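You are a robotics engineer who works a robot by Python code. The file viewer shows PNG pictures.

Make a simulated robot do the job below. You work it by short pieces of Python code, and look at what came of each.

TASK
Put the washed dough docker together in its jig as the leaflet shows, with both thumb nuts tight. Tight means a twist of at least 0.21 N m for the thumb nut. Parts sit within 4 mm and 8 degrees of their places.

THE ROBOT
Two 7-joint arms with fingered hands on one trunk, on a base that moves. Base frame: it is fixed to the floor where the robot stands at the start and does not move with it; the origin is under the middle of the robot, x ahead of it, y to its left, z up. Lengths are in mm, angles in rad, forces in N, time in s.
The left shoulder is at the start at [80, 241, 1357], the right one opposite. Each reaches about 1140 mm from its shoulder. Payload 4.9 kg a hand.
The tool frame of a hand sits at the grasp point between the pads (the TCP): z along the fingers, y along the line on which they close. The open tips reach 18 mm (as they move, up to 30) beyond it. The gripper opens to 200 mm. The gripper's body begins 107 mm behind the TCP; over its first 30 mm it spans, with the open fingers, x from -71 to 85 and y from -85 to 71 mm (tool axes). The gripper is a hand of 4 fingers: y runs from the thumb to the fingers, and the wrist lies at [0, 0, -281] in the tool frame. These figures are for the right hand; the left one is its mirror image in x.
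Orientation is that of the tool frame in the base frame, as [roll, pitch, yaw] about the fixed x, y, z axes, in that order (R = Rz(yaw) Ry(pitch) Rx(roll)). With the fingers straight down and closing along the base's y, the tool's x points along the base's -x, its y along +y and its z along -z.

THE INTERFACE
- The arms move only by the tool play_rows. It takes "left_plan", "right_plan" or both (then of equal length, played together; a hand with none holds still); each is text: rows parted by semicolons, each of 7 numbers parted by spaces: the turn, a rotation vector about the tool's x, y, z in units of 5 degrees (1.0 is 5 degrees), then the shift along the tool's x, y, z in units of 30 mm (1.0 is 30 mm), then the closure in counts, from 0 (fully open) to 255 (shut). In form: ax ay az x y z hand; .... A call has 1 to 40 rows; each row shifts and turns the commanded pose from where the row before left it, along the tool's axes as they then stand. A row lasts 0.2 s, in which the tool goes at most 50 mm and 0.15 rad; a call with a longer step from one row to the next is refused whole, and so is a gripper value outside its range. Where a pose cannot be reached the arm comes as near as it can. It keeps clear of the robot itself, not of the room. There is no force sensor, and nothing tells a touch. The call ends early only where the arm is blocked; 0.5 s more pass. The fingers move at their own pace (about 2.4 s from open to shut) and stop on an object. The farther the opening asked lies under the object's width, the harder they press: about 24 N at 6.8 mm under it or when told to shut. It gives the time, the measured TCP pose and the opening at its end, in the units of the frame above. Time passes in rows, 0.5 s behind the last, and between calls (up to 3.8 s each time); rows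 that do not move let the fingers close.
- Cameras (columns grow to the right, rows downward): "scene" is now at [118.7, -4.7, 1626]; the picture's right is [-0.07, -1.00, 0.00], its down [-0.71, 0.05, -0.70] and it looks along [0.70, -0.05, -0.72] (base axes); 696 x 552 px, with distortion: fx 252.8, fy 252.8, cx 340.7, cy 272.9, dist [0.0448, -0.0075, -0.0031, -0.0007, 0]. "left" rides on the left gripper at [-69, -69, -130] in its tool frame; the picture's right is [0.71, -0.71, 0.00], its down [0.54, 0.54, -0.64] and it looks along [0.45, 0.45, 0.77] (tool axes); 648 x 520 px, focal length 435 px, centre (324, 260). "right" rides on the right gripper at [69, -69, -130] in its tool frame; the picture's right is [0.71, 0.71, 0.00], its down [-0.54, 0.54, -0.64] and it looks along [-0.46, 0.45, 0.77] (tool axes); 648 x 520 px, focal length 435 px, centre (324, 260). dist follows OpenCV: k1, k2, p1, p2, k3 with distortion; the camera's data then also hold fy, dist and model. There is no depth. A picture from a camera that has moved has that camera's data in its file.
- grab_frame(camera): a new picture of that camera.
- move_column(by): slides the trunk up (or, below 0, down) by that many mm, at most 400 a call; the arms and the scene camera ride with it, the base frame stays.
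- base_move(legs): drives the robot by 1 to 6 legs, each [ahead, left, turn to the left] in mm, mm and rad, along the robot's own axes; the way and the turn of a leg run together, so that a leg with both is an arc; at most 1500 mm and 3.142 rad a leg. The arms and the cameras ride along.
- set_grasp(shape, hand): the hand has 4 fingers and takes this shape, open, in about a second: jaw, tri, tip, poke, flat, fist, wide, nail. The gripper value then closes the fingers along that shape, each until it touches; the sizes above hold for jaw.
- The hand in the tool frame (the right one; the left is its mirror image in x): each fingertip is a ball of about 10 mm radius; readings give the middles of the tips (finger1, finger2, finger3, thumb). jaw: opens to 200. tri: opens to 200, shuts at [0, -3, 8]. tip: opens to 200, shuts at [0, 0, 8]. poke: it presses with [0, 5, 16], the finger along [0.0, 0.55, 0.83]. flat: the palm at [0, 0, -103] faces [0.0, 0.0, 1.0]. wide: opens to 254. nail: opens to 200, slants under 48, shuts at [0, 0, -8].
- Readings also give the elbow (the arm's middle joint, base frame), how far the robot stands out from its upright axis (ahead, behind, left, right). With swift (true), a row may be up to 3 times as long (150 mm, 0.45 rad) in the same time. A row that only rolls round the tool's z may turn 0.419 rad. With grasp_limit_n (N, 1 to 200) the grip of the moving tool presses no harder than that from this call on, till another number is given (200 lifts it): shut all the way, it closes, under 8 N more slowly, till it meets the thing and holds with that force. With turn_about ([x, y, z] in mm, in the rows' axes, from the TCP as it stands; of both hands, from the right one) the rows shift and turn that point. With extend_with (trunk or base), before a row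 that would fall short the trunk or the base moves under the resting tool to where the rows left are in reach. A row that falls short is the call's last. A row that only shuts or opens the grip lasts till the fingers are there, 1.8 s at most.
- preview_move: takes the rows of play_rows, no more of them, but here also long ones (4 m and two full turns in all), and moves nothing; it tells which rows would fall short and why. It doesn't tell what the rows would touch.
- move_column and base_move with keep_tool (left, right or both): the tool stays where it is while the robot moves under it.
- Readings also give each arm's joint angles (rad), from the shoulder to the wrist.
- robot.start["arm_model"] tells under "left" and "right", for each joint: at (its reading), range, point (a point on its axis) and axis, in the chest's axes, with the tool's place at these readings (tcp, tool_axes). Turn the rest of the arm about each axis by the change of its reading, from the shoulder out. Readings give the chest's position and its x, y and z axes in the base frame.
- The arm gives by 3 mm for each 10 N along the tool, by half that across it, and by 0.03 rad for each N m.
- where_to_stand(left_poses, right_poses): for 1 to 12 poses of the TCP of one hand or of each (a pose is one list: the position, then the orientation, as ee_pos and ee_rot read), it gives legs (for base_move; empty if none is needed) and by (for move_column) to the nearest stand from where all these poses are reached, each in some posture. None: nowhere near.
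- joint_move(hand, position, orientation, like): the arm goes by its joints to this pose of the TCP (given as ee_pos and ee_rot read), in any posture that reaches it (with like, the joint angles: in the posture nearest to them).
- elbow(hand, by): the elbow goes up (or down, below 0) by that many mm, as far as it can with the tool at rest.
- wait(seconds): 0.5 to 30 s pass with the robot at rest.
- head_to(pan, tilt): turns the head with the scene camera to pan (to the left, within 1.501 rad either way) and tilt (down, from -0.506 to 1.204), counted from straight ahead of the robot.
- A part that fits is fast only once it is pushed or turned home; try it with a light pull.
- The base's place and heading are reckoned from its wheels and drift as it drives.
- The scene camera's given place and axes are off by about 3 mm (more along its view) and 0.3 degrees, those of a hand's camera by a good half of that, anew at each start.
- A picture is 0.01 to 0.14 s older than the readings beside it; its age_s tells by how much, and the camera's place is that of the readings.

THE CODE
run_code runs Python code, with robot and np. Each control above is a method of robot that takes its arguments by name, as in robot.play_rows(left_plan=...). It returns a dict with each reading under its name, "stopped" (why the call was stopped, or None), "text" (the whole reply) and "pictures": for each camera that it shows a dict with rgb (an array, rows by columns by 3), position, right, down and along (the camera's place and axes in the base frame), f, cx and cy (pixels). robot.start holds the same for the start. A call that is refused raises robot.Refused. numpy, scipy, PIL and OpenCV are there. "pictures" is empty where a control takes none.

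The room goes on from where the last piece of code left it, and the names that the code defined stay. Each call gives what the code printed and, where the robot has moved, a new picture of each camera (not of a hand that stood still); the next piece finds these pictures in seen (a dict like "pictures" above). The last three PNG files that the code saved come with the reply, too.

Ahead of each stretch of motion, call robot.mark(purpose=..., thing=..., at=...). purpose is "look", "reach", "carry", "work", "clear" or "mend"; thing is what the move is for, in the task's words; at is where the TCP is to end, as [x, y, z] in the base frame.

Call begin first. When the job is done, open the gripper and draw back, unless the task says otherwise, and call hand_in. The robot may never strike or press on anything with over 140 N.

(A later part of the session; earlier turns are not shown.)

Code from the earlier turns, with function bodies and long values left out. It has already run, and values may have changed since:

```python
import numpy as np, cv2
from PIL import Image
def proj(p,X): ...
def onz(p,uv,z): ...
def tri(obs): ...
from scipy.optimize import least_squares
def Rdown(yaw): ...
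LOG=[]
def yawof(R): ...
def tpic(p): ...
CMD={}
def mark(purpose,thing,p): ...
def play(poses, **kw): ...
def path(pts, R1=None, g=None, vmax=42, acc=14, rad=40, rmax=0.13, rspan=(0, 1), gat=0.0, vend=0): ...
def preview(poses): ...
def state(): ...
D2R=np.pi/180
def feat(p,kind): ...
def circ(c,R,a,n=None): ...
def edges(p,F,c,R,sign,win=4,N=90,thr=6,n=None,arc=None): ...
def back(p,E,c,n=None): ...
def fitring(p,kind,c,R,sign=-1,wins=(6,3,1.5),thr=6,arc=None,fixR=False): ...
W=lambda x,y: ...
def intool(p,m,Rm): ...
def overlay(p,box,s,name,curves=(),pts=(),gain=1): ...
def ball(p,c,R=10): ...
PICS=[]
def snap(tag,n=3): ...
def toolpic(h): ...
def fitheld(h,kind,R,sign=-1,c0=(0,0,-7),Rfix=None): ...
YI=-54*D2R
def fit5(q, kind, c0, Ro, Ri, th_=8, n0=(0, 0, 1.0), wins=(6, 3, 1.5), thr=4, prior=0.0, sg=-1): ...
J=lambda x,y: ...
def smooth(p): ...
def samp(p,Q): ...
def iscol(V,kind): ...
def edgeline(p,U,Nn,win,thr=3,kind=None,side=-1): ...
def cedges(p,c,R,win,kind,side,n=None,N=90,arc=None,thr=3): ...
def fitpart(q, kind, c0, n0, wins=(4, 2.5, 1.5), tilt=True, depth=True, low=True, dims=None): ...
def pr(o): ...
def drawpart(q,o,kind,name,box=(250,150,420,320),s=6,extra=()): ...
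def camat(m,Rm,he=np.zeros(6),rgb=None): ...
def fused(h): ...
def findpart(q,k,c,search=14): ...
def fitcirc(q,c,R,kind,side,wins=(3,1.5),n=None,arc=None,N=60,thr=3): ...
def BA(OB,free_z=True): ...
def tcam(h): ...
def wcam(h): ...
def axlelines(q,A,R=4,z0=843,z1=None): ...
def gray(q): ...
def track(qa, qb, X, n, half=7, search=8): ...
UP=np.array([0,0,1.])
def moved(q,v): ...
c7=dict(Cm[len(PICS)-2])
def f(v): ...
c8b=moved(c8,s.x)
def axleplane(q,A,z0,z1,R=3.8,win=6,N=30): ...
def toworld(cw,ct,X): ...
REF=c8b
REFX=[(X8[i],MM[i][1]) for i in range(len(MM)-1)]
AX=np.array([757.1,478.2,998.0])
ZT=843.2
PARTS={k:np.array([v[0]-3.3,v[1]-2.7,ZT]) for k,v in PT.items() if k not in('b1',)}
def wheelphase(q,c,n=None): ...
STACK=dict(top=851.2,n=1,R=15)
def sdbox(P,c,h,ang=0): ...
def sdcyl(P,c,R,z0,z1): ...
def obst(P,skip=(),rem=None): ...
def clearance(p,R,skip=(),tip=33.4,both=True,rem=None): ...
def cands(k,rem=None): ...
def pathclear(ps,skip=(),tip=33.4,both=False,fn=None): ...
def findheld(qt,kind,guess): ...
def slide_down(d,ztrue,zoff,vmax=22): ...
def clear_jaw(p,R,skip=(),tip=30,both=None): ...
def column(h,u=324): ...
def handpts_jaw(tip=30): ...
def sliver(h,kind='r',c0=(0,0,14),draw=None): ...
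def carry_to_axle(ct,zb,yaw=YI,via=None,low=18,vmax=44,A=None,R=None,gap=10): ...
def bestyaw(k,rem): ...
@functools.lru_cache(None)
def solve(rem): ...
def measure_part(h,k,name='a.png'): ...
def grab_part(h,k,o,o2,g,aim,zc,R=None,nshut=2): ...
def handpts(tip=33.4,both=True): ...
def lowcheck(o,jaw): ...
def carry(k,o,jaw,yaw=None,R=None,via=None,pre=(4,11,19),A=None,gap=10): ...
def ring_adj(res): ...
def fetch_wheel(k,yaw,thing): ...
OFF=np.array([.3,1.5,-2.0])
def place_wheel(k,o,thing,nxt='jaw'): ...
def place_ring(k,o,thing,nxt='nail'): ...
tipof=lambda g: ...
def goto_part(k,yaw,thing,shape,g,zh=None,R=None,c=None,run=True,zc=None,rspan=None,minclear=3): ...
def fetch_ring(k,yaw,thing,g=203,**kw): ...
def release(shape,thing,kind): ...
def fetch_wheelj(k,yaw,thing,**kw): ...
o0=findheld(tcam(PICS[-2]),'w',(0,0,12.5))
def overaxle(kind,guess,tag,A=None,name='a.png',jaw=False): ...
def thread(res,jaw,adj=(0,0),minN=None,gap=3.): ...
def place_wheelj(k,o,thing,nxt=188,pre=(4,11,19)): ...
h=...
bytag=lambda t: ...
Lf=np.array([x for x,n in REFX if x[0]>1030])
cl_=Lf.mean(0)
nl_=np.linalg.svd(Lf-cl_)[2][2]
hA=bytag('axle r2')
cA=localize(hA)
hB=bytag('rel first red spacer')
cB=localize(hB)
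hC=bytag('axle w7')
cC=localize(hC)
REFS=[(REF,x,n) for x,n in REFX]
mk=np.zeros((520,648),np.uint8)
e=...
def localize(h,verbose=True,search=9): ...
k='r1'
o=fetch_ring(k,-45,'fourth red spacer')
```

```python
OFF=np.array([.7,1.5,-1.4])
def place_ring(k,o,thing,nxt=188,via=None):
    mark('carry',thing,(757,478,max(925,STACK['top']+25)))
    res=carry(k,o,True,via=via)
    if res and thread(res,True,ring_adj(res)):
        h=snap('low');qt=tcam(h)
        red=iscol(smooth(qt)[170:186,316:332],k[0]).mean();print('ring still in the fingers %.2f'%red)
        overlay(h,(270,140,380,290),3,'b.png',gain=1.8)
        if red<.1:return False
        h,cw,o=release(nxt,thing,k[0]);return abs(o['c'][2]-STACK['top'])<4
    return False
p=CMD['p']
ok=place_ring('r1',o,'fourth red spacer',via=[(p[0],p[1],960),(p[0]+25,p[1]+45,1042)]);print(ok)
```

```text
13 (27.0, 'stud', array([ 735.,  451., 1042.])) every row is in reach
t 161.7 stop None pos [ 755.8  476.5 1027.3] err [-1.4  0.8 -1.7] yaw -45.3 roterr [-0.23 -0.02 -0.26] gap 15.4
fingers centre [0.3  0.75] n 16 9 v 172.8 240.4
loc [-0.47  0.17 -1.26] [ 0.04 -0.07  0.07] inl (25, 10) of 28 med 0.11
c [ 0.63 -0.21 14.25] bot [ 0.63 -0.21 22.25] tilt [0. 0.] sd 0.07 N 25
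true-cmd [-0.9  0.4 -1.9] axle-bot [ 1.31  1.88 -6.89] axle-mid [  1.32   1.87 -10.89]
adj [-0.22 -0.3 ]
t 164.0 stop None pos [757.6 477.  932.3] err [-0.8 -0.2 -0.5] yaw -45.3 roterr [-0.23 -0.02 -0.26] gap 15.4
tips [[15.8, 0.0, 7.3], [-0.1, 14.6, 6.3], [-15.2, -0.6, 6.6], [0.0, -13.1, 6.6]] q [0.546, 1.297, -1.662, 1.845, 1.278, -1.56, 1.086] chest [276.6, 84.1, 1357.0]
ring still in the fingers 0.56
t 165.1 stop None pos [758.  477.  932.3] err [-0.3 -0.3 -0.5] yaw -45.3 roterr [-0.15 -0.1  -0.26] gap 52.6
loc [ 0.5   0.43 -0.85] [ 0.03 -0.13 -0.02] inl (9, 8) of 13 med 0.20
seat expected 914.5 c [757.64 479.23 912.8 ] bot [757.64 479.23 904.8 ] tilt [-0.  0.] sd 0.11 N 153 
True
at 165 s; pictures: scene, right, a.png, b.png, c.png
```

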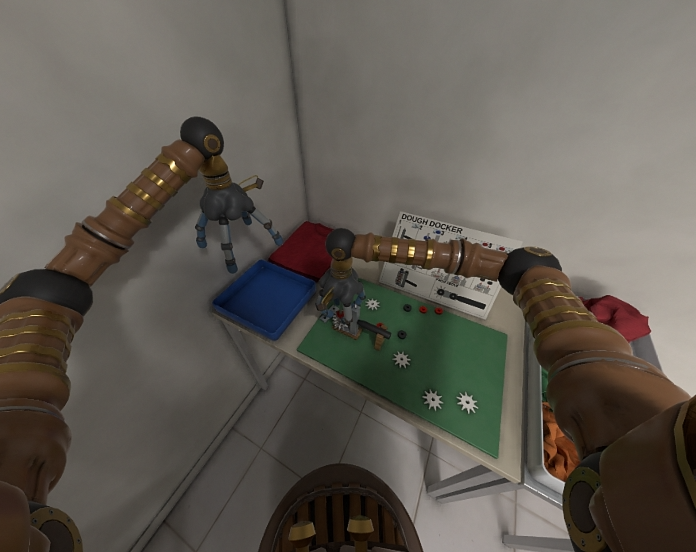

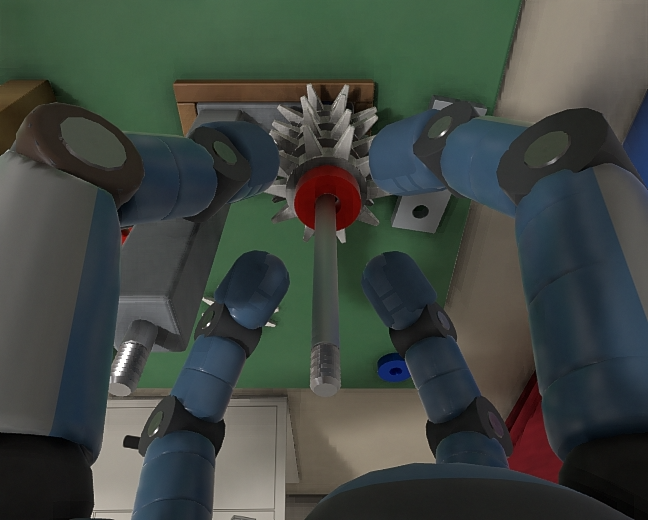

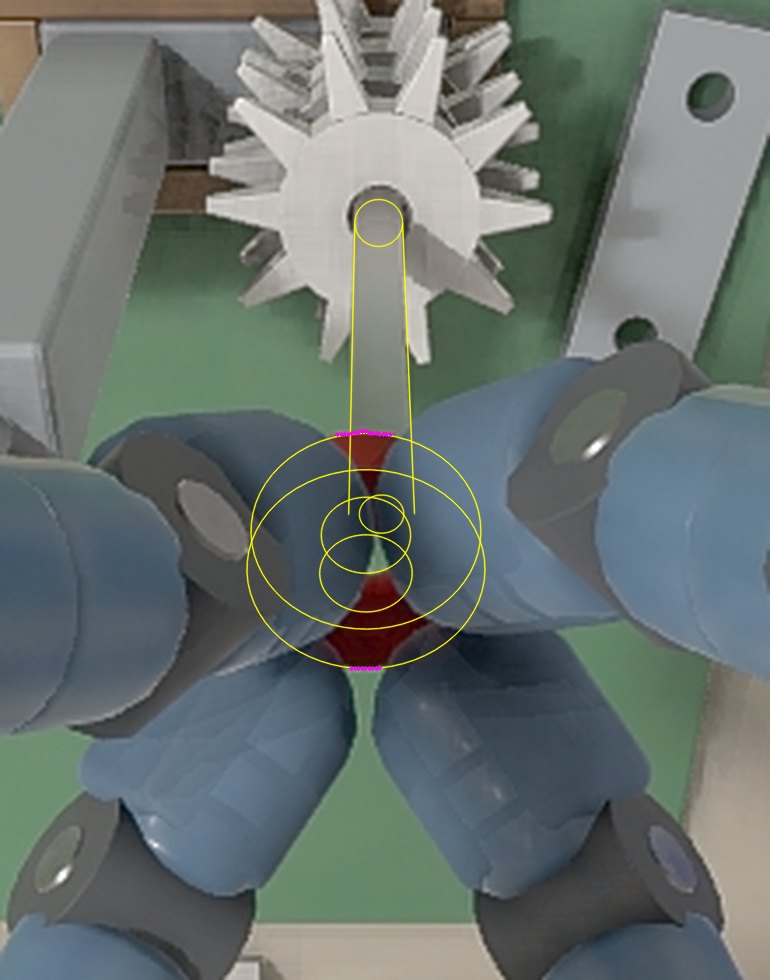

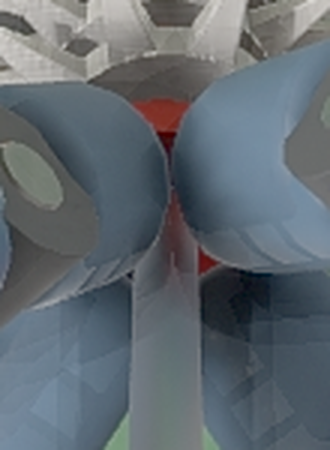

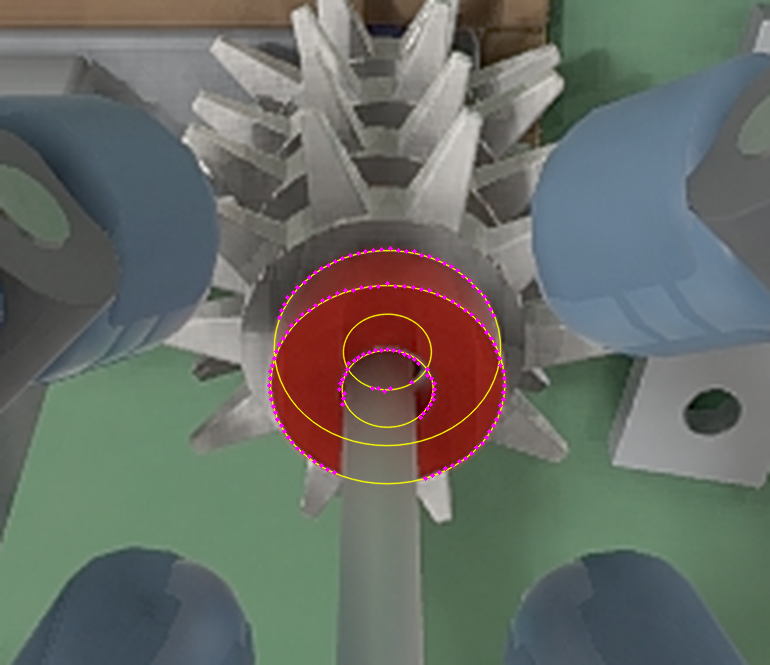

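```python
def fetch_wheelj(k,yaw,thing,**kw):
    h=goto_part(k,yaw,thing,'jaw',188,**kw)
    if not h:return None
    o,o2,ph=measure_part(h,k);dphi=(-45+ph[0]-18-yaw+18)%36-18
    if np.linalg.norm(o['c']-PARTS[k])>6 or o['N']<60 or abs(dphi)>2.5:print('part not where expected',dphi);return None
    if abs(o2['c'][2]-ZT)>3:o2=o
    h=grab_part(h,k,o,o2,255,(.3,.5),854.8,nshut=1)
    qt=tcam(h);o=findheld(qt,'w',(.4,.7,11.7));print(pr(o));drawpart(qt,o,'w','b.png',box=(240,130,410,300),s=4)
    tp_=h['tips'];rr=np.hypot(tp_[:,0],tp_[:,1]);print('tip radii',rr)
    return o if 26.5<rr.mean()<32 and rr.min()>23 and np.hypot(*o['c'][:2])<3.5 and 9<o['c'][2]<13.3 else None
k='w4';o=fetch_wheelj(k,-54.9,'fifth wheel')
```

```text
14 clear (8.1, 'post', 0) every row is in reach
t 169.0 stop None pos [736.8 244.  887.6] err [-1.2  0.1 -0.4] yaw -54.8 roterr [-0.15 -0.29  0.13] gap 52.8
tips [[36.3, 0.2, 7.9], [0.5, 36.0, 7.1], [-36.4, 0.0, 7.9], [0.3, -36.3, 8.9]] q [1.122, 1.234, -1.897, 2.285, 1.1, -1.562, 1.162] chest [275.9, 81.4, 1355.2]
w4 c [737.96 243.7  843.16] bot [737.96 243.7  835.16] tilt [-0.  0.] sd 0.13 N 131 | depth-fit [738.1 243.7 843. ] plan [738.  243.9 843.2] (np.float64(8.451593831940896), np.float64(0.6180830526831198)) 8.053489980674797
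target [738.1 243.2 854.7]
t 171.5 stop None pos [737.7 244.1 855.3] err [-0.4  0.9  0.6] yaw -54.8 roterr [-0.26 -0.43  0.07] gap 31.0
tips [[28.7, -0.9, 9.6], [-0.7, 30.1, 9.7], [-29.6, 0.4, 10.0], [-0.3, -26.9, 9.4]] q [1.127, 1.203, -1.963, 2.241, 1.035, -1.518, 1.143] chest [274.9, 82.3, 1358.4]
c [ 1.33  0.51 12.29] bot [ 1.39  0.46 20.29] tilt [ 0.4 -0.3] sd 0.13 N 125
tip radii [28.71 30.11 29.6  26.9 ]
at 171 s; pictures: scene, right, a.png, b.png
```

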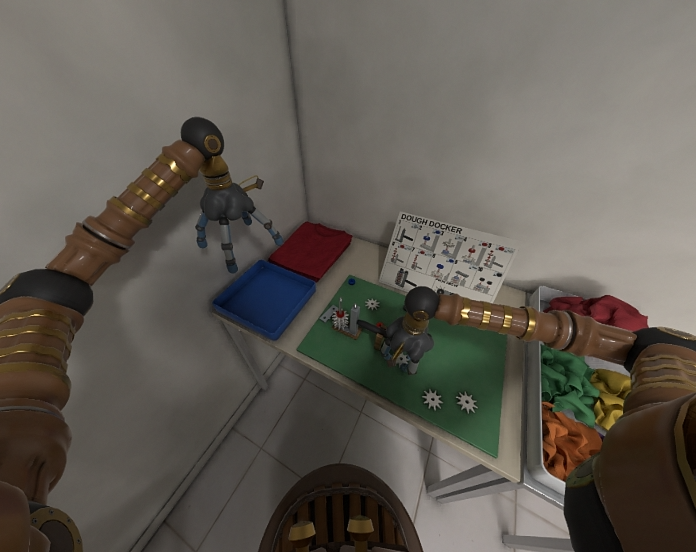

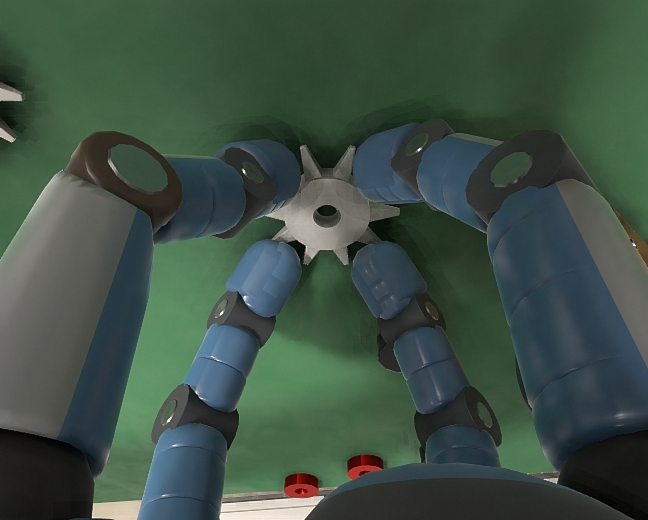

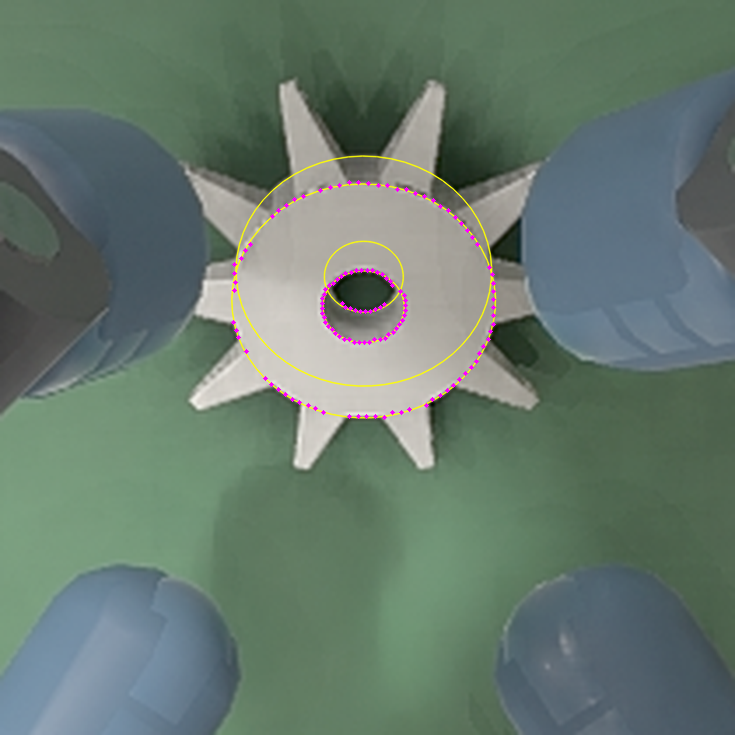

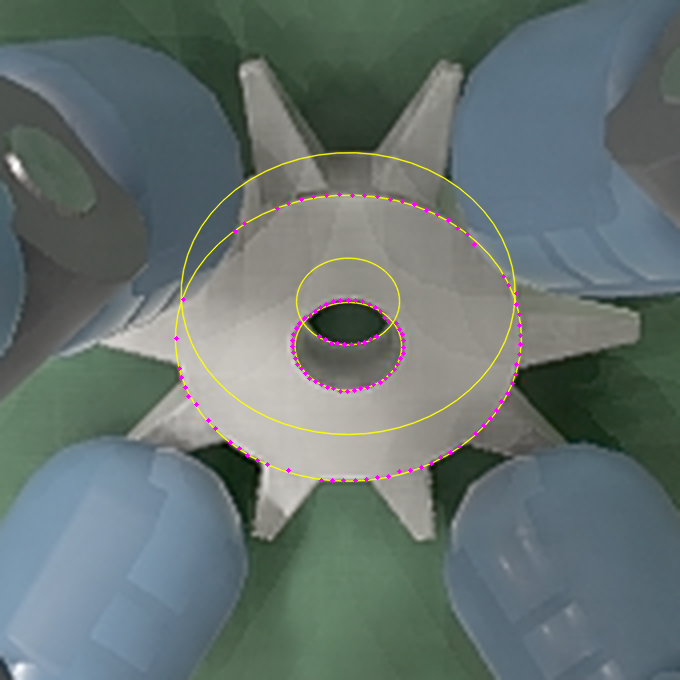

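```python
def carry(k,o,jaw,yaw=None,R=None,via=None,pre=(4,11,19),A=None,gap=10):
    keep=PARTS.pop(k,None)
    yaw=yaw if yaw is not None else (-45*D2R if jaw else YI)
    p0,R0=CMD['p'].copy(),CMD['R'];first=[(p0+[0,0,z],R0,CMD['g']) for z in pre]
    if first:CMD['p']=first[-1][0]
    ps=carry_to_axle(o['c'],o['bot'][2],yaw=yaw,low=22 if jaw else 18,R=R,via=via,A=A,gap=gap)
    cl=pathclear(ps,skip=('axle',),tip=(29 if k[0]=='w' else 16) if jaw else 27,fn=clear_jaw if jaw else clearance,both=True)
    CMD['p']=p0;ps=first+ps;txt=preview(ps).split('\n')[0]
    print(len(ps),cl,txt)
    if not txt.startswith('every') or cl[0]<5:return None
    r=play(ps)
    if r['stopped']:return None
    return overaxle(k[0],o['c'],'axle '+k,jaw=jaw)
def place_wheelj(k,o,thing,nxt=186,via=None):
    mark('carry',thing,(757,478,max(925,STACK['top']+23)))
    res=carry(k,o,True,via=via)
    if res and thread(res,True,minN=75) and lowcheck(res[1],False):
        h,cw,o=release(nxt,thing,'w');return abs(o['c'][2]-STACK['top'])<4
    return False
p=CMD['p']
ok=place_wheelj('w4',o,'fifth wheel',via=[(p[0],p[1],960),(p[0]+8,p[1]+80,1042)]);print(ok)
```

```text
14 (12.4, 'handle', array([738., 243., 877.])) every row is in reach
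t 175.4 stop None pos [ 756.5  475.6 1026.9] err [-0.5  0.2 -2.8] yaw -44.9 roterr [-0.19 -0.06  0.08] gap 33.0
loc [-0.26  0.79 -1.27] [ 0.04 -0.04 -0.02] inl (21, 10) of 25 med 0.13
c [ 1.13  1.46 11.76] bot [ 1.34  1.49 19.76] tilt [1.5 0.3] sd 0.13 N 103
true-cmd [-0.3  0.6 -2.5] axle-bot [ 0.24  0.28 -9.44] axle-mid [  0.19   0.36 -13.44]
t 177.6 stop None pos [757.4 475.6 936.9] err [ 0.2 -0.2 -1.3] yaw -44.9 roterr [-0.19 -0.06  0.08] gap 33.0
tips [[25.7, -2.6, 7.7], [-0.1, 29.7, 8.9], [-28.1, 0.9, 9.4], [0.2, -25.1, 7.8]] q [0.548, 1.3, -1.656, 1.852, 1.285, -1.569, 1.086] chest [276.8, 83.4, 1357.1]
low c [ 1.4   1.2  11.22] bot [ 1.7   1.2  19.21] tilt [2.1 0. ] sd 0.12 N 51
t 178.6 stop None pos [757.3 475.5 937.2] err [ 0.1 -0.2 -1. ] yaw -44.9 roterr [-0.19 -0.06  0.08] gap 54.5
loc [-2.58  1.53 -3.27] [-0.22 -0.88 -0.  ] inl (5, 5) of 11 med 0.53
seat expected 922.4 c [756.13 478.29 923.13] bot [756.13 478.29 915.13] tilt [-0.  0.] sd 0.15 N 99 phase 15.5
True
at 179 s; pictures: scene, right, a.png, c.png
```

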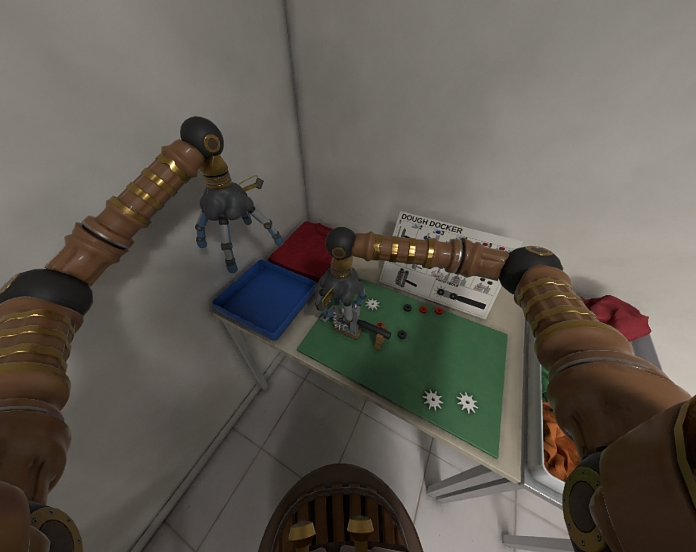

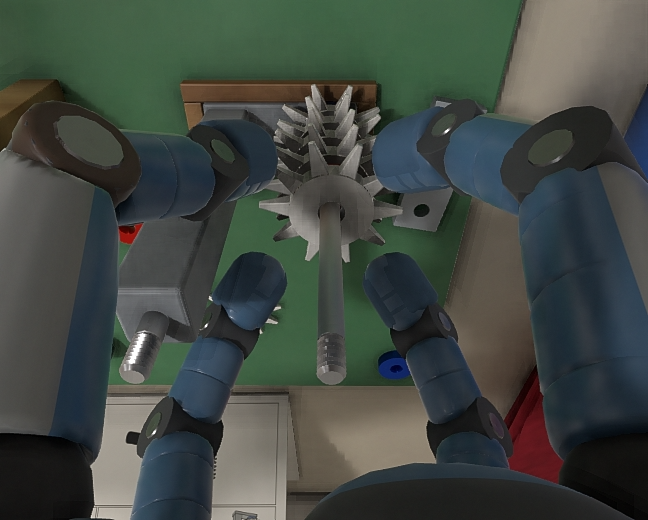

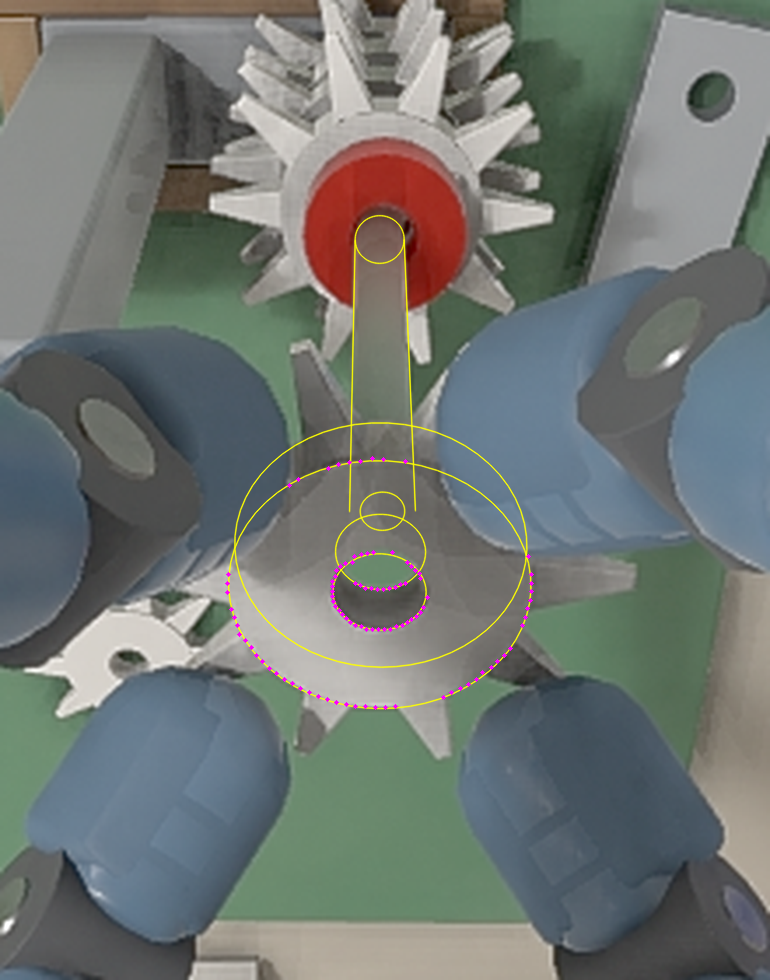

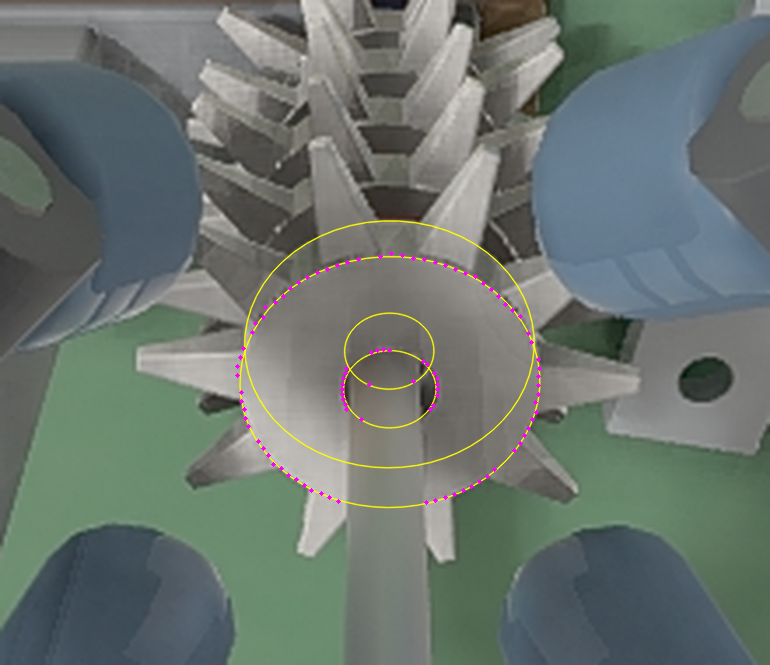

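```python
k='r5';o=fetch_ring(k,-30,'fifth red spacer')
if o:
    Image.open('b.png').save('d.png')
    ok=place_ring(k,o,'fifth red spacer');print(ok)
```

```text
14 clear (8.1, 'post', 0) every row is in reach
t 182.5 stop None pos [967.4 235.1 885.9] err [ 1.2 -0.4 -2.1] yaw -30.2 roterr [-0.16  0.02 -0.2 ] gap 41.6
tips [[29.1, -0.5, 7.5], [-0.5, 30.3, 7.9], [-30.4, 1.1, 8.2], [0.0, -29.8, 9.1]] q [1.052, 1.29, -1.73, 1.724, 1.264, -1.461, 0.22] chest [276.8, 81.2, 1358.3]
r5 c [965.02 234.73 843.16] bot [965.02 234.73 835.16] tilt [0. 0.] sd 0.10 N 171 | depth-fit [964.7 234.7 843.7] plan [966.2 235.5 843.2] None None
target [964.7 234.6 855.2]
t 185.1 stop None pos [964.4 233.3 855.9] err [-0.3 -1.3  0.7] yaw -30.2 roterr [-0.17 -0.1  -0.2 ] gap 17.0
tips [[15.8, -1.3, 6.8], [1.1, 15.0, 7.4], [-14.8, -0.2, 6.8], [-0.1, -14.4, 6.0]] q [1.054, 1.251, -1.758, 1.703, 1.22, -1.433, 0.211] chest [276.6, 81.4, 1358.3]
fingers centre [0.5 0.3] n 14 5 v 173.5 243.7
c [ 1.22 -1.82 11.11] bot [ 1.22 -1.82 19.11] tilt [0. 0.] sd 0.33 N 19
tip radii [15.85 15.04 14.8  14.4 ]
16 (26.6, 'k2', array([964., 235., 877.])) every row is in reach
t 189.4 stop None pos [ 758.6  477.8 1027.5] err [ 0.1  0.7 -1. ] yaw -45.1 roterr [-0.27 -0.14 -0.09] gap 15.3
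fingers centre [0.5  0.15] n 19 6 v 168.5 237.4
loc [-0.28  0.92 -1.35] [ 0.04 -0.08  0.05] inl (25, 10) of 31 med 0.11
c [ 1.76 -2.69 13.14] bot [ 1.76 -2.69 21.14] tilt [0. 0.] sd 0.08 N 25
true-cmd [-0.   1.3 -2.1] axle-bot [ 1.66  0.5  -7.29] axle-mid [  1.68   0.49 -11.29]
adj [-0.92 -0.54]
t 192.6 stop None pos [760.  477.5 946.7] err [ 0.7  0.5 -0.8] yaw -45.1 roterr [-0.35 -0.06 -0.09] gap 16.7
tips [[16.8, 0.9, 6.9], [0.6, 13.1, 6.4], [-15.5, -0.7, 7.1], [0.0, -13.9, 6.0]] q [0.543, 1.307, -1.635, 1.85, 1.295, -1.585, 1.084] chest [276.1, 81.9, 1355.2]
ring still in the fingers 0.77
t 193.6 stop None pos [760.1 477.5 946.9] err [ 0.8  0.4 -0.6] yaw -45.1 roterr [-0.27 -0.14 -0.09] gap 51.4
loc [ 0.08  1.32 -1.19] [ 0.   -0.04  0.02] inl (9, 8) of 12 med 0.32
seat expected 930.4 c [757.49 477.85 928.88] bot [757.49 477.85 920.88] tilt [-0.  0.] sd 0.12 N 150 
True
at 194 s; pictures: scene, right, a.png, b.png, c.png
```

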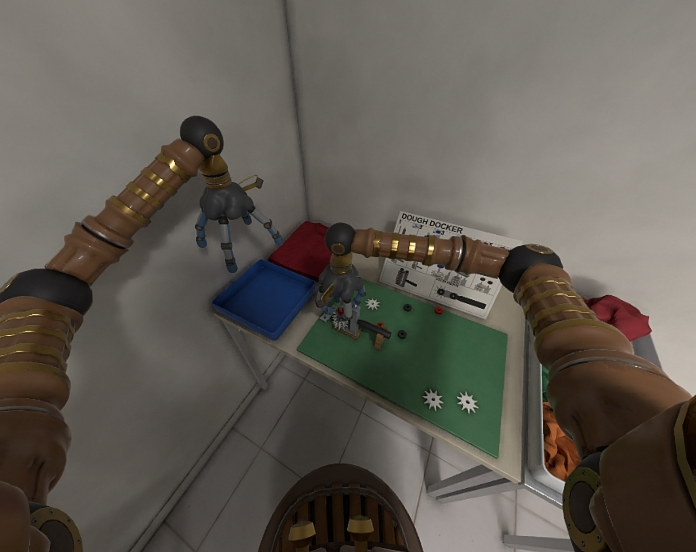

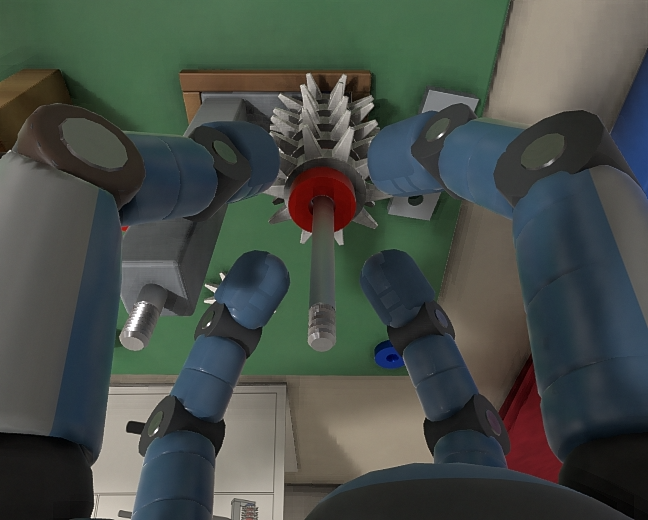

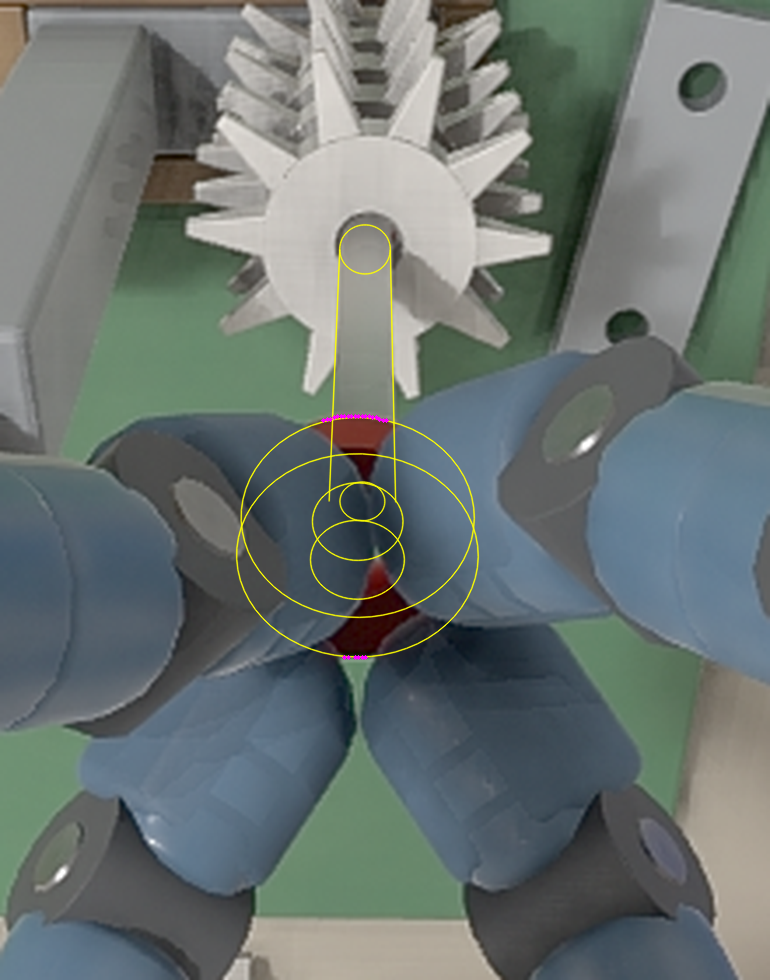

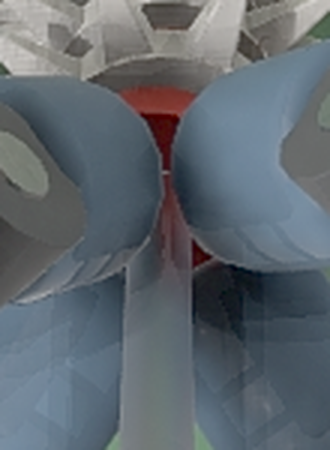

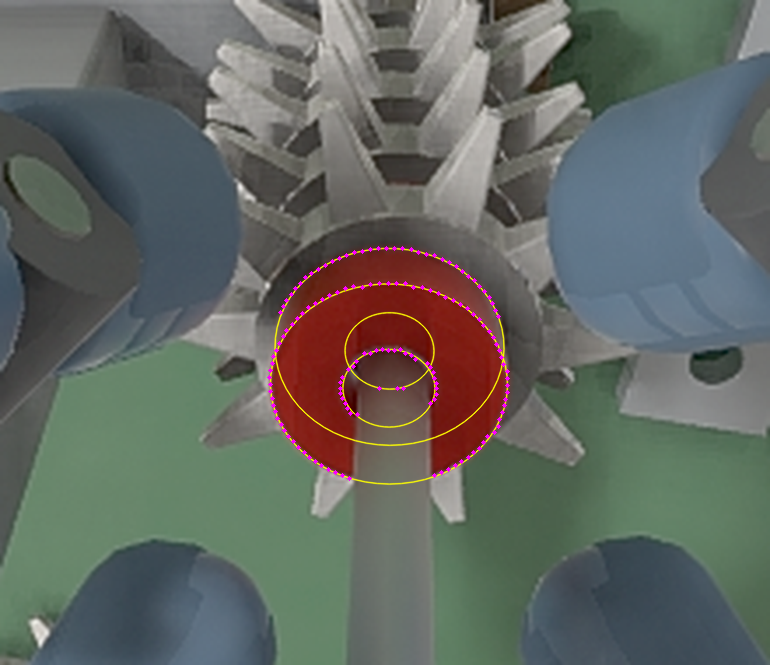

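```python
def fetch_wheelj(k,yaw,thing,**kw):
    h=goto_part(k,yaw,thing,'jaw',188,**kw)
    if not h:return None
    o,o2,ph=measure_part(h,k);dphi=(-45+ph[0]-18-yaw+18)%36-18
    if np.linalg.norm(o['c']-PARTS[k])>6 or o['N']<60 or abs(dphi)>2.5:print('part not where expected',dphi);return None
    if abs(o2['c'][2]-ZT)>3:o2=o
    h=grab_part(h,k,o,o2,218,(.3,.5),854.8,nshut=2)
    qt=tcam(h);o=findheld(qt,'w',(.4,.7,11.7));print(pr(o));drawpart(qt,o,'w','b.png',box=(240,130,410,300),s=4)
    tp_=h['tips'];rr=np.hypot(tp_[:,0],tp_[:,1]);print('tip radii',rr)
    return o if 26.5<rr.mean()<32 and rr.min()>23 and np.hypot(*o['c'][:2])<3.5 and 9<o['c'][2]<13.3 else None
k='w6';o=fetch_wheelj(k,-39.1,'sixth wheel')
if o:
    p=CMD['p'];ok=place_wheelj(k,o,'sixth wheel',via=[(p[0],p[1],960),(p[0]-40,p[1]+18,1042)]);print(ok)
```

```text
12 clear (7.2, 'post', 0) every row is in reach
t 196.3 stop None pos [902.3 415.5 886.1] err [ 1.4  0.1 -1.9] yaw -39.3 roterr [-0.23 -0.33 -0.21] gap 51.2
tips [[35.4, -0.6, 7.8], [-0.1, 35.9, 8.2], [-35.1, -0.3, 7.9], [-0.7, -36.1, 8.3]] q [0.693, 1.271, -1.677, 1.627, 1.255, -1.487, 0.637] chest [276.6, 83.0, 1356.5]
w6 c [899.28 414.3  843.2 ] bot [899.28 414.3  835.2 ] tilt [-0.  0.] sd 0.14 N 139 | depth-fit [899.2 414.3 843.4] plan [900.9 415.4 843.2] (np.float64(24.05583864453039), np.float64(0.6023622793669972)) 23.854792553398696
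target [898.9 413.8 854.9]
t 198.5 stop None pos [898.7 413.6 854. ] err [-0.2 -0.2 -0.9] yaw -39.6 roterr [-0.2  -0.21 -0.49] gap 41.3
tips [[30.3, 0.7, 8.4], [0.6, 28.4, 7.7], [-29.9, -0.3, 8.2], [0.3, -29.4, 7.8]] q [0.693, 1.227, -1.703, 1.599, 1.211, -1.456, 0.625] chest [276.5, 83.0, 1356.5]
c [ 0.06 -2.1  10.38] bot [-0.19 -2.04 18.38] tilt [-1.8  0.4] sd 0.12 N 131
tip radii [30.31 28.41 29.9  29.4 ]
13 (25.8, 'stud', array([899., 414., 877.])) every row is in reach
t 201.5 stop None pos [ 757.8  477.4 1027.6] err [-0.1 -0.7 -0.2] yaw -45.0 roterr [-0.19  0.02  0.02] gap 40.9
loc [-0.42  0.53  0.18] [-0.03 -0.15  0.03] inl (21, 10) of 26 med 0.13
c [-0.09 -1.8  10.87] bot [-0.36 -1.62 18.87] tilt [-1.9  1.3] sd 0.13 N 128
true-cmd [-0.4  0.   0.2] axle-bot [  0.37   1.53 -11.08] axle-mid [  0.54   1.48 -15.08]
t 203.6 stop None pos [759.1 480.3 951.9] err [ 0.7  0.7 -1.3] yaw -44.9 roterr [-0.23  0.15  0.14] gap 40.9
tips [[30.3, 0.7, 8.4], [0.6, 28.4, 7.7], [-29.3, 0.4, 7.5], [0.3, -29.4, 7.8]] q [0.541, 1.304, -1.625, 1.85, 1.299, -1.593, 1.08] chest [276.5, 83.8, 1357.1]
low c [ 0.29 -2.29 10.1 ] bot [ 0.13 -2.24 18.1 ] tilt [-1.1  0.4] sd 0.13 N 71
t 204.4 stop None pos [759.2 480.5 952.3] err [ 0.7  0.8 -0.9] yaw -44.9 roterr [-0.15  0.06  0.14] gap 53.0
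loc [ 0.14  0.23 -1.03] [ 0.02 -0.07  0.02] inl (8, 7) of 12 med 0.11
seat expected 938.3 c [757.26 478.18 937.98] bot [757.26 478.18 929.98] tilt [-0. -0.] sd 0.16 N 85 phase 18.7
True
at 204 s; pictures: scene, right, b.png, a.png, c.png
```

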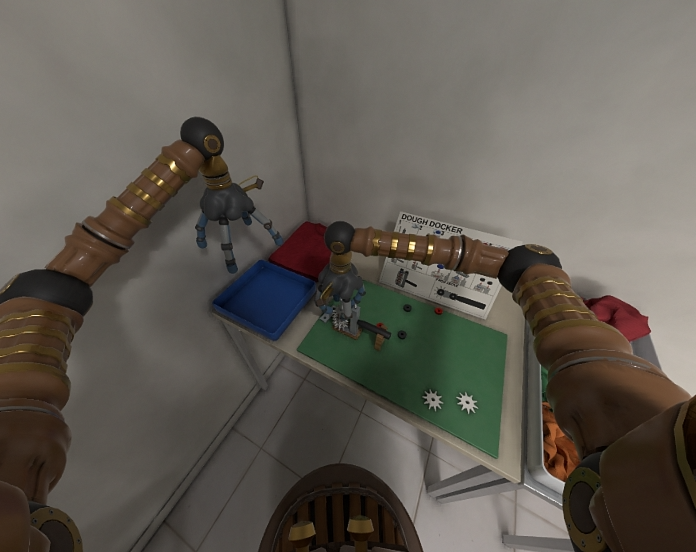

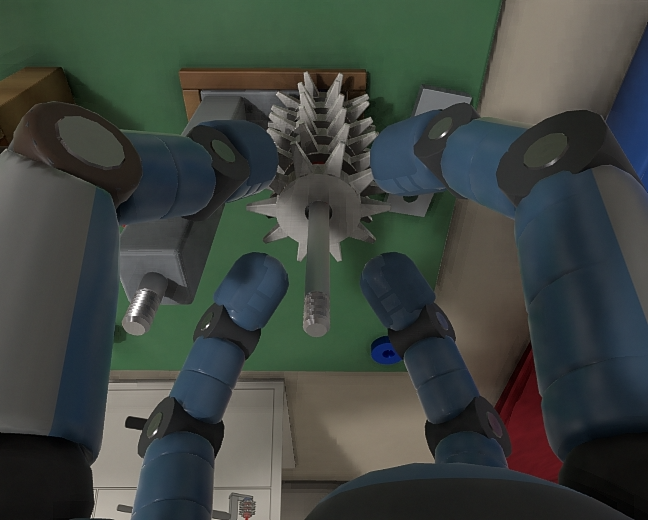

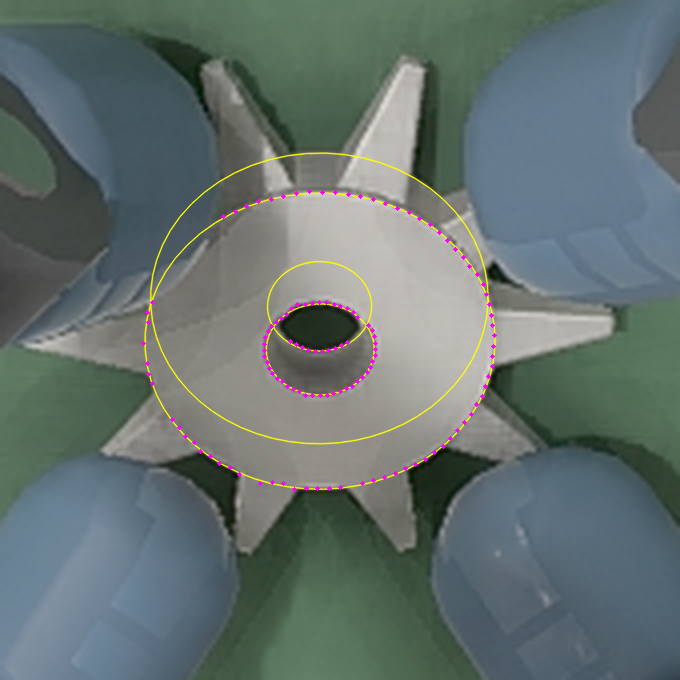

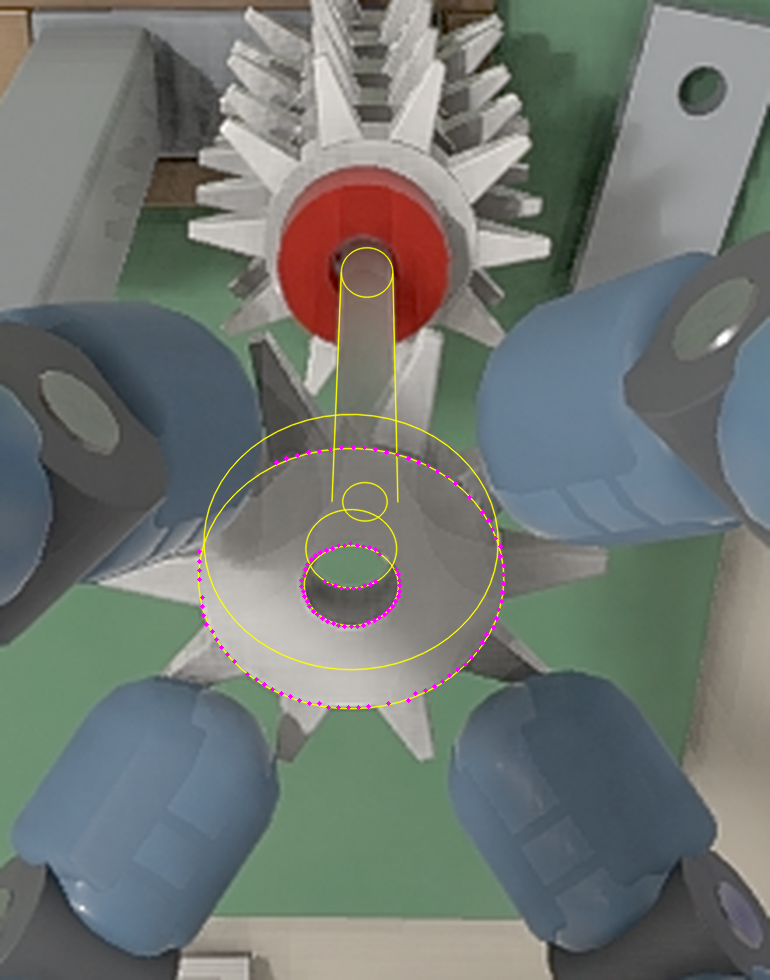

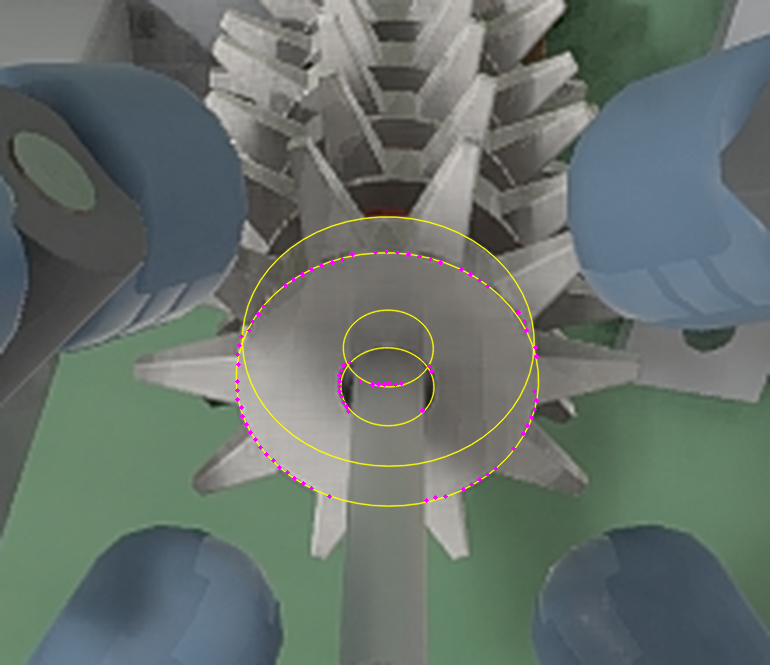

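```python
k='r6';c=PARTS[k];print([(y,)+clear_jaw((c[0],c[1],855),Rdown(y*D2R),(k,),29) for y in(-54,-45,-36)])
o=fetch_ring(k,-45,'sixth red spacer',g=206)
if o:
    ok=place_ring(k,o,'sixth red spacer');print(ok)
```

```text
[(-54, 9.3, 'leaflet'), (-45, 13.8, 'leaflet'), (-36, 9.3, 'leaflet')]
15 clear (9.6, 'post', 0) every row is in reach
t 208.4 stop None pos [989.6 180.8 887.6] err [ 1.2 -1.9 -0.4] yaw -44.9 roterr [-0.19  0.19  0.08] gap 37.4
tips [[28.7, -0.2, 7.2], [0.7, 29.3, 7.4], [-28.9, 0.3, 9.0], [0.0, -27.7, 7.5]] q [1.143, 1.276, -1.709, 1.714, 1.257, -1.482, 0.372] chest [276.4, 81.1, 1355.6]
r6 c [987.22 182.14 843.16] bot [987.22 182.14 835.16] tilt [-0. -0.] sd 0.13 N 169 | depth-fit [987.5 182.1 842.6] plan [988.4 182.7 843.2] None None
target [987.  182.4 854.8]
t 211.0 stop None pos [985.8 183.3 855.5] err [-1.2  0.8  0.7] yaw -44.9 roterr [-0.19  0.19  0.08] gap 15.9
tips [[16.5, 0.3, 8.4], [-0.3, 21.5, 9.0], [-21.8, -1.0, 9.7], [0.4, -18.1, 7.4]] q [1.138, 1.246, -1.747, 1.684, 1.223, -1.442, 0.365] chest [275.5, 80.1, 1356.3]
fingers centre [-2.65  1.7 ] n 7 8 v 181.5 248.3
c [-2.13  1.2  12.84] bot [-2.13  1.2  20.84] tilt [0. 0.] sd 0.07 N 15
tip radii [16.5  21.5  21.82 18.1 ]
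17 (26.4, 'stud', array([ 781.,  443., 1042.])) every row is in reach
t 215.4 stop None pos [ 755.   477.1 1028.4] err [ 1.  -0.2 -1.8] yaw -44.9 roterr [-0.23  0.15  0.08] gap 15.8
fingers centre [-1.8   0.65] n 9 10 v 176.3 243.4
loc [-0.57  1.   -0.87] [ 0.1  -0.14  0.1 ] inl (25, 10) of 31 med 0.11
c [-0.95 -0.04 13.8 ] bot [-0.95 -0.04 21.8 ] tilt [0. 0.] sd 0.03 N 19
true-cmd [ 0.1  1.4 -1.5] axle-bot [ 2.32  0.22 -8.9 ] axle-mid [  2.33   0.21 -12.9 ]
adj [-0.28 -0.11]
t 217.6 stop None pos [754.3 477.6 962.2] err [-1.7  0.1 -1.9] yaw -44.9 roterr [-0.23  0.15  0.08] gap 15.7
tips [[13.9, -0.1, 7.1], [-0.3, 16.3, 5.4], [-16.4, 0.1, 6.9], [-0.4, -12.6, 6.5]] q [0.543, 1.314, -1.609, 1.869, 1.312, -1.611, 1.093] chest [276.8, 83.1, 1355.1]
ring still in the fingers 0.29
t 218.6 stop None pos [754.6 477.4 962.5] err [-1.5 -0.1 -1.6] yaw -44.9 roterr [-0.23  0.15  0.08] gap 53.1
loc [ 0.05  1.31 -1.26] [-0.01 -0.02  0.03] inl (10, 8) of 14 med 0.33
seat expected 946.3 c [757.26 478.32 944.73] bot [757.26 478.32 936.73] tilt [-0.  0.] sd 0.11 N 148 
True
at 219 s; pictures: scene, right, a.png, b.png, c.png
```

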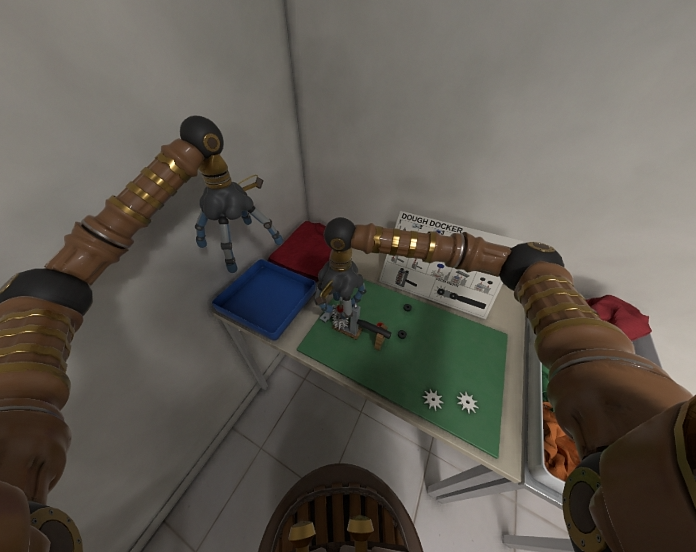

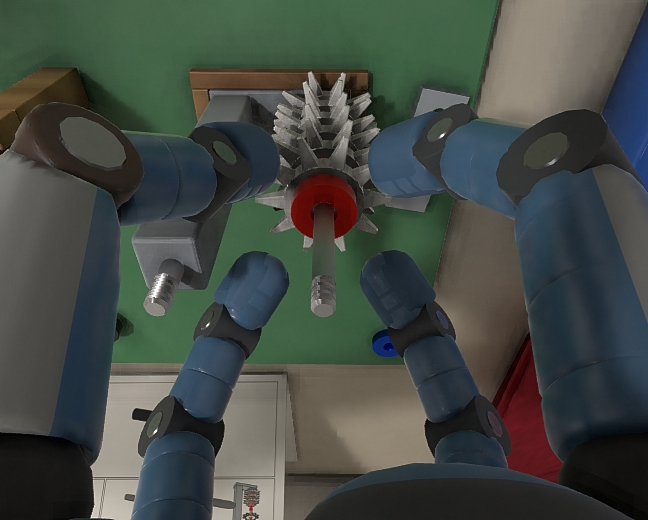

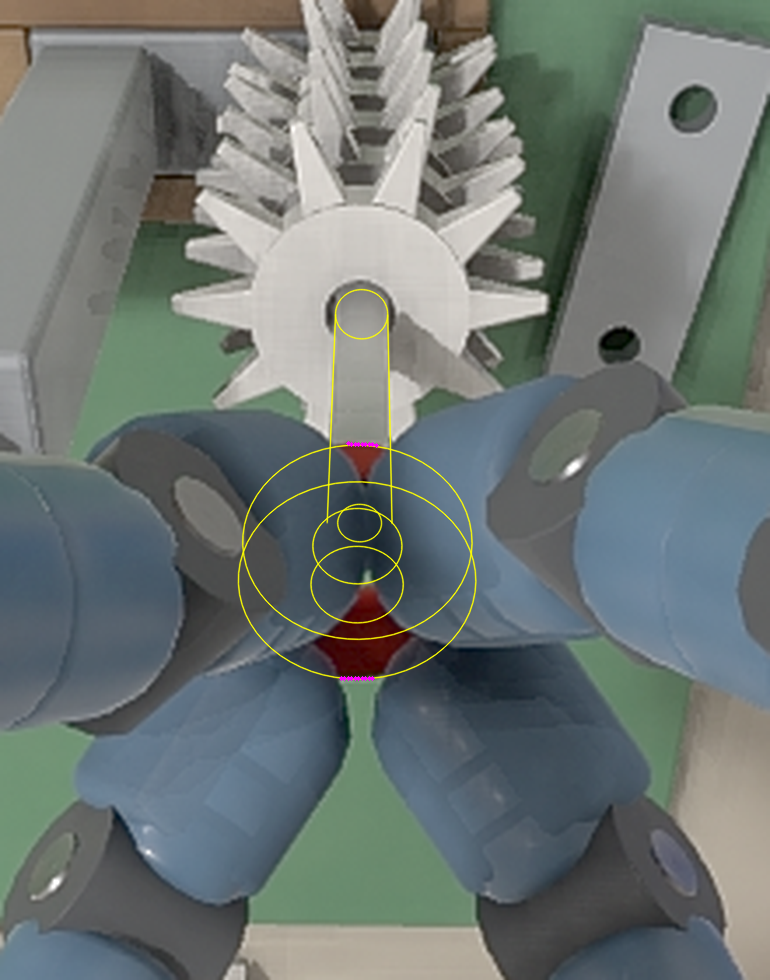

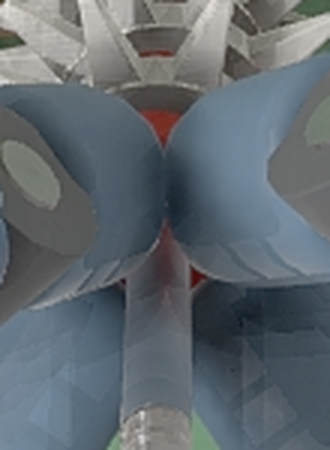

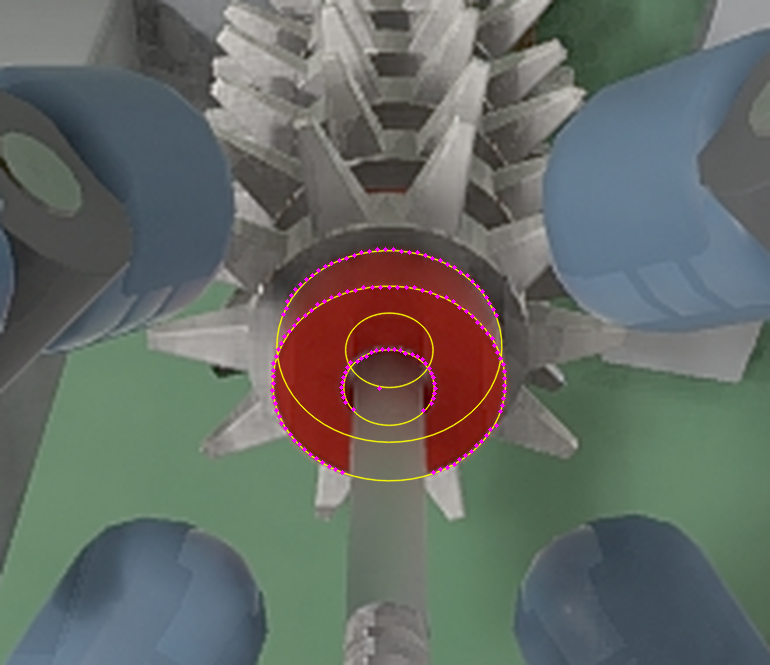

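```python
k='w2';o=fetch_wheelj(k,-33.7,'seventh wheel')
if o:
    ok=place_wheelj(k,o,'seventh wheel');print(ok)
```

```text
15 clear (8.9, 'post', 0) right hand would fall short: row 12 (row 12: joint 4 at its end (1 is at the shoulder); short by 11.0 mm and 0.0 rad; another posture of the arm reaches the last pose; with extend_with the robot looks for a place from which the rows are in reach)
at 219 s; pictures: scene
```

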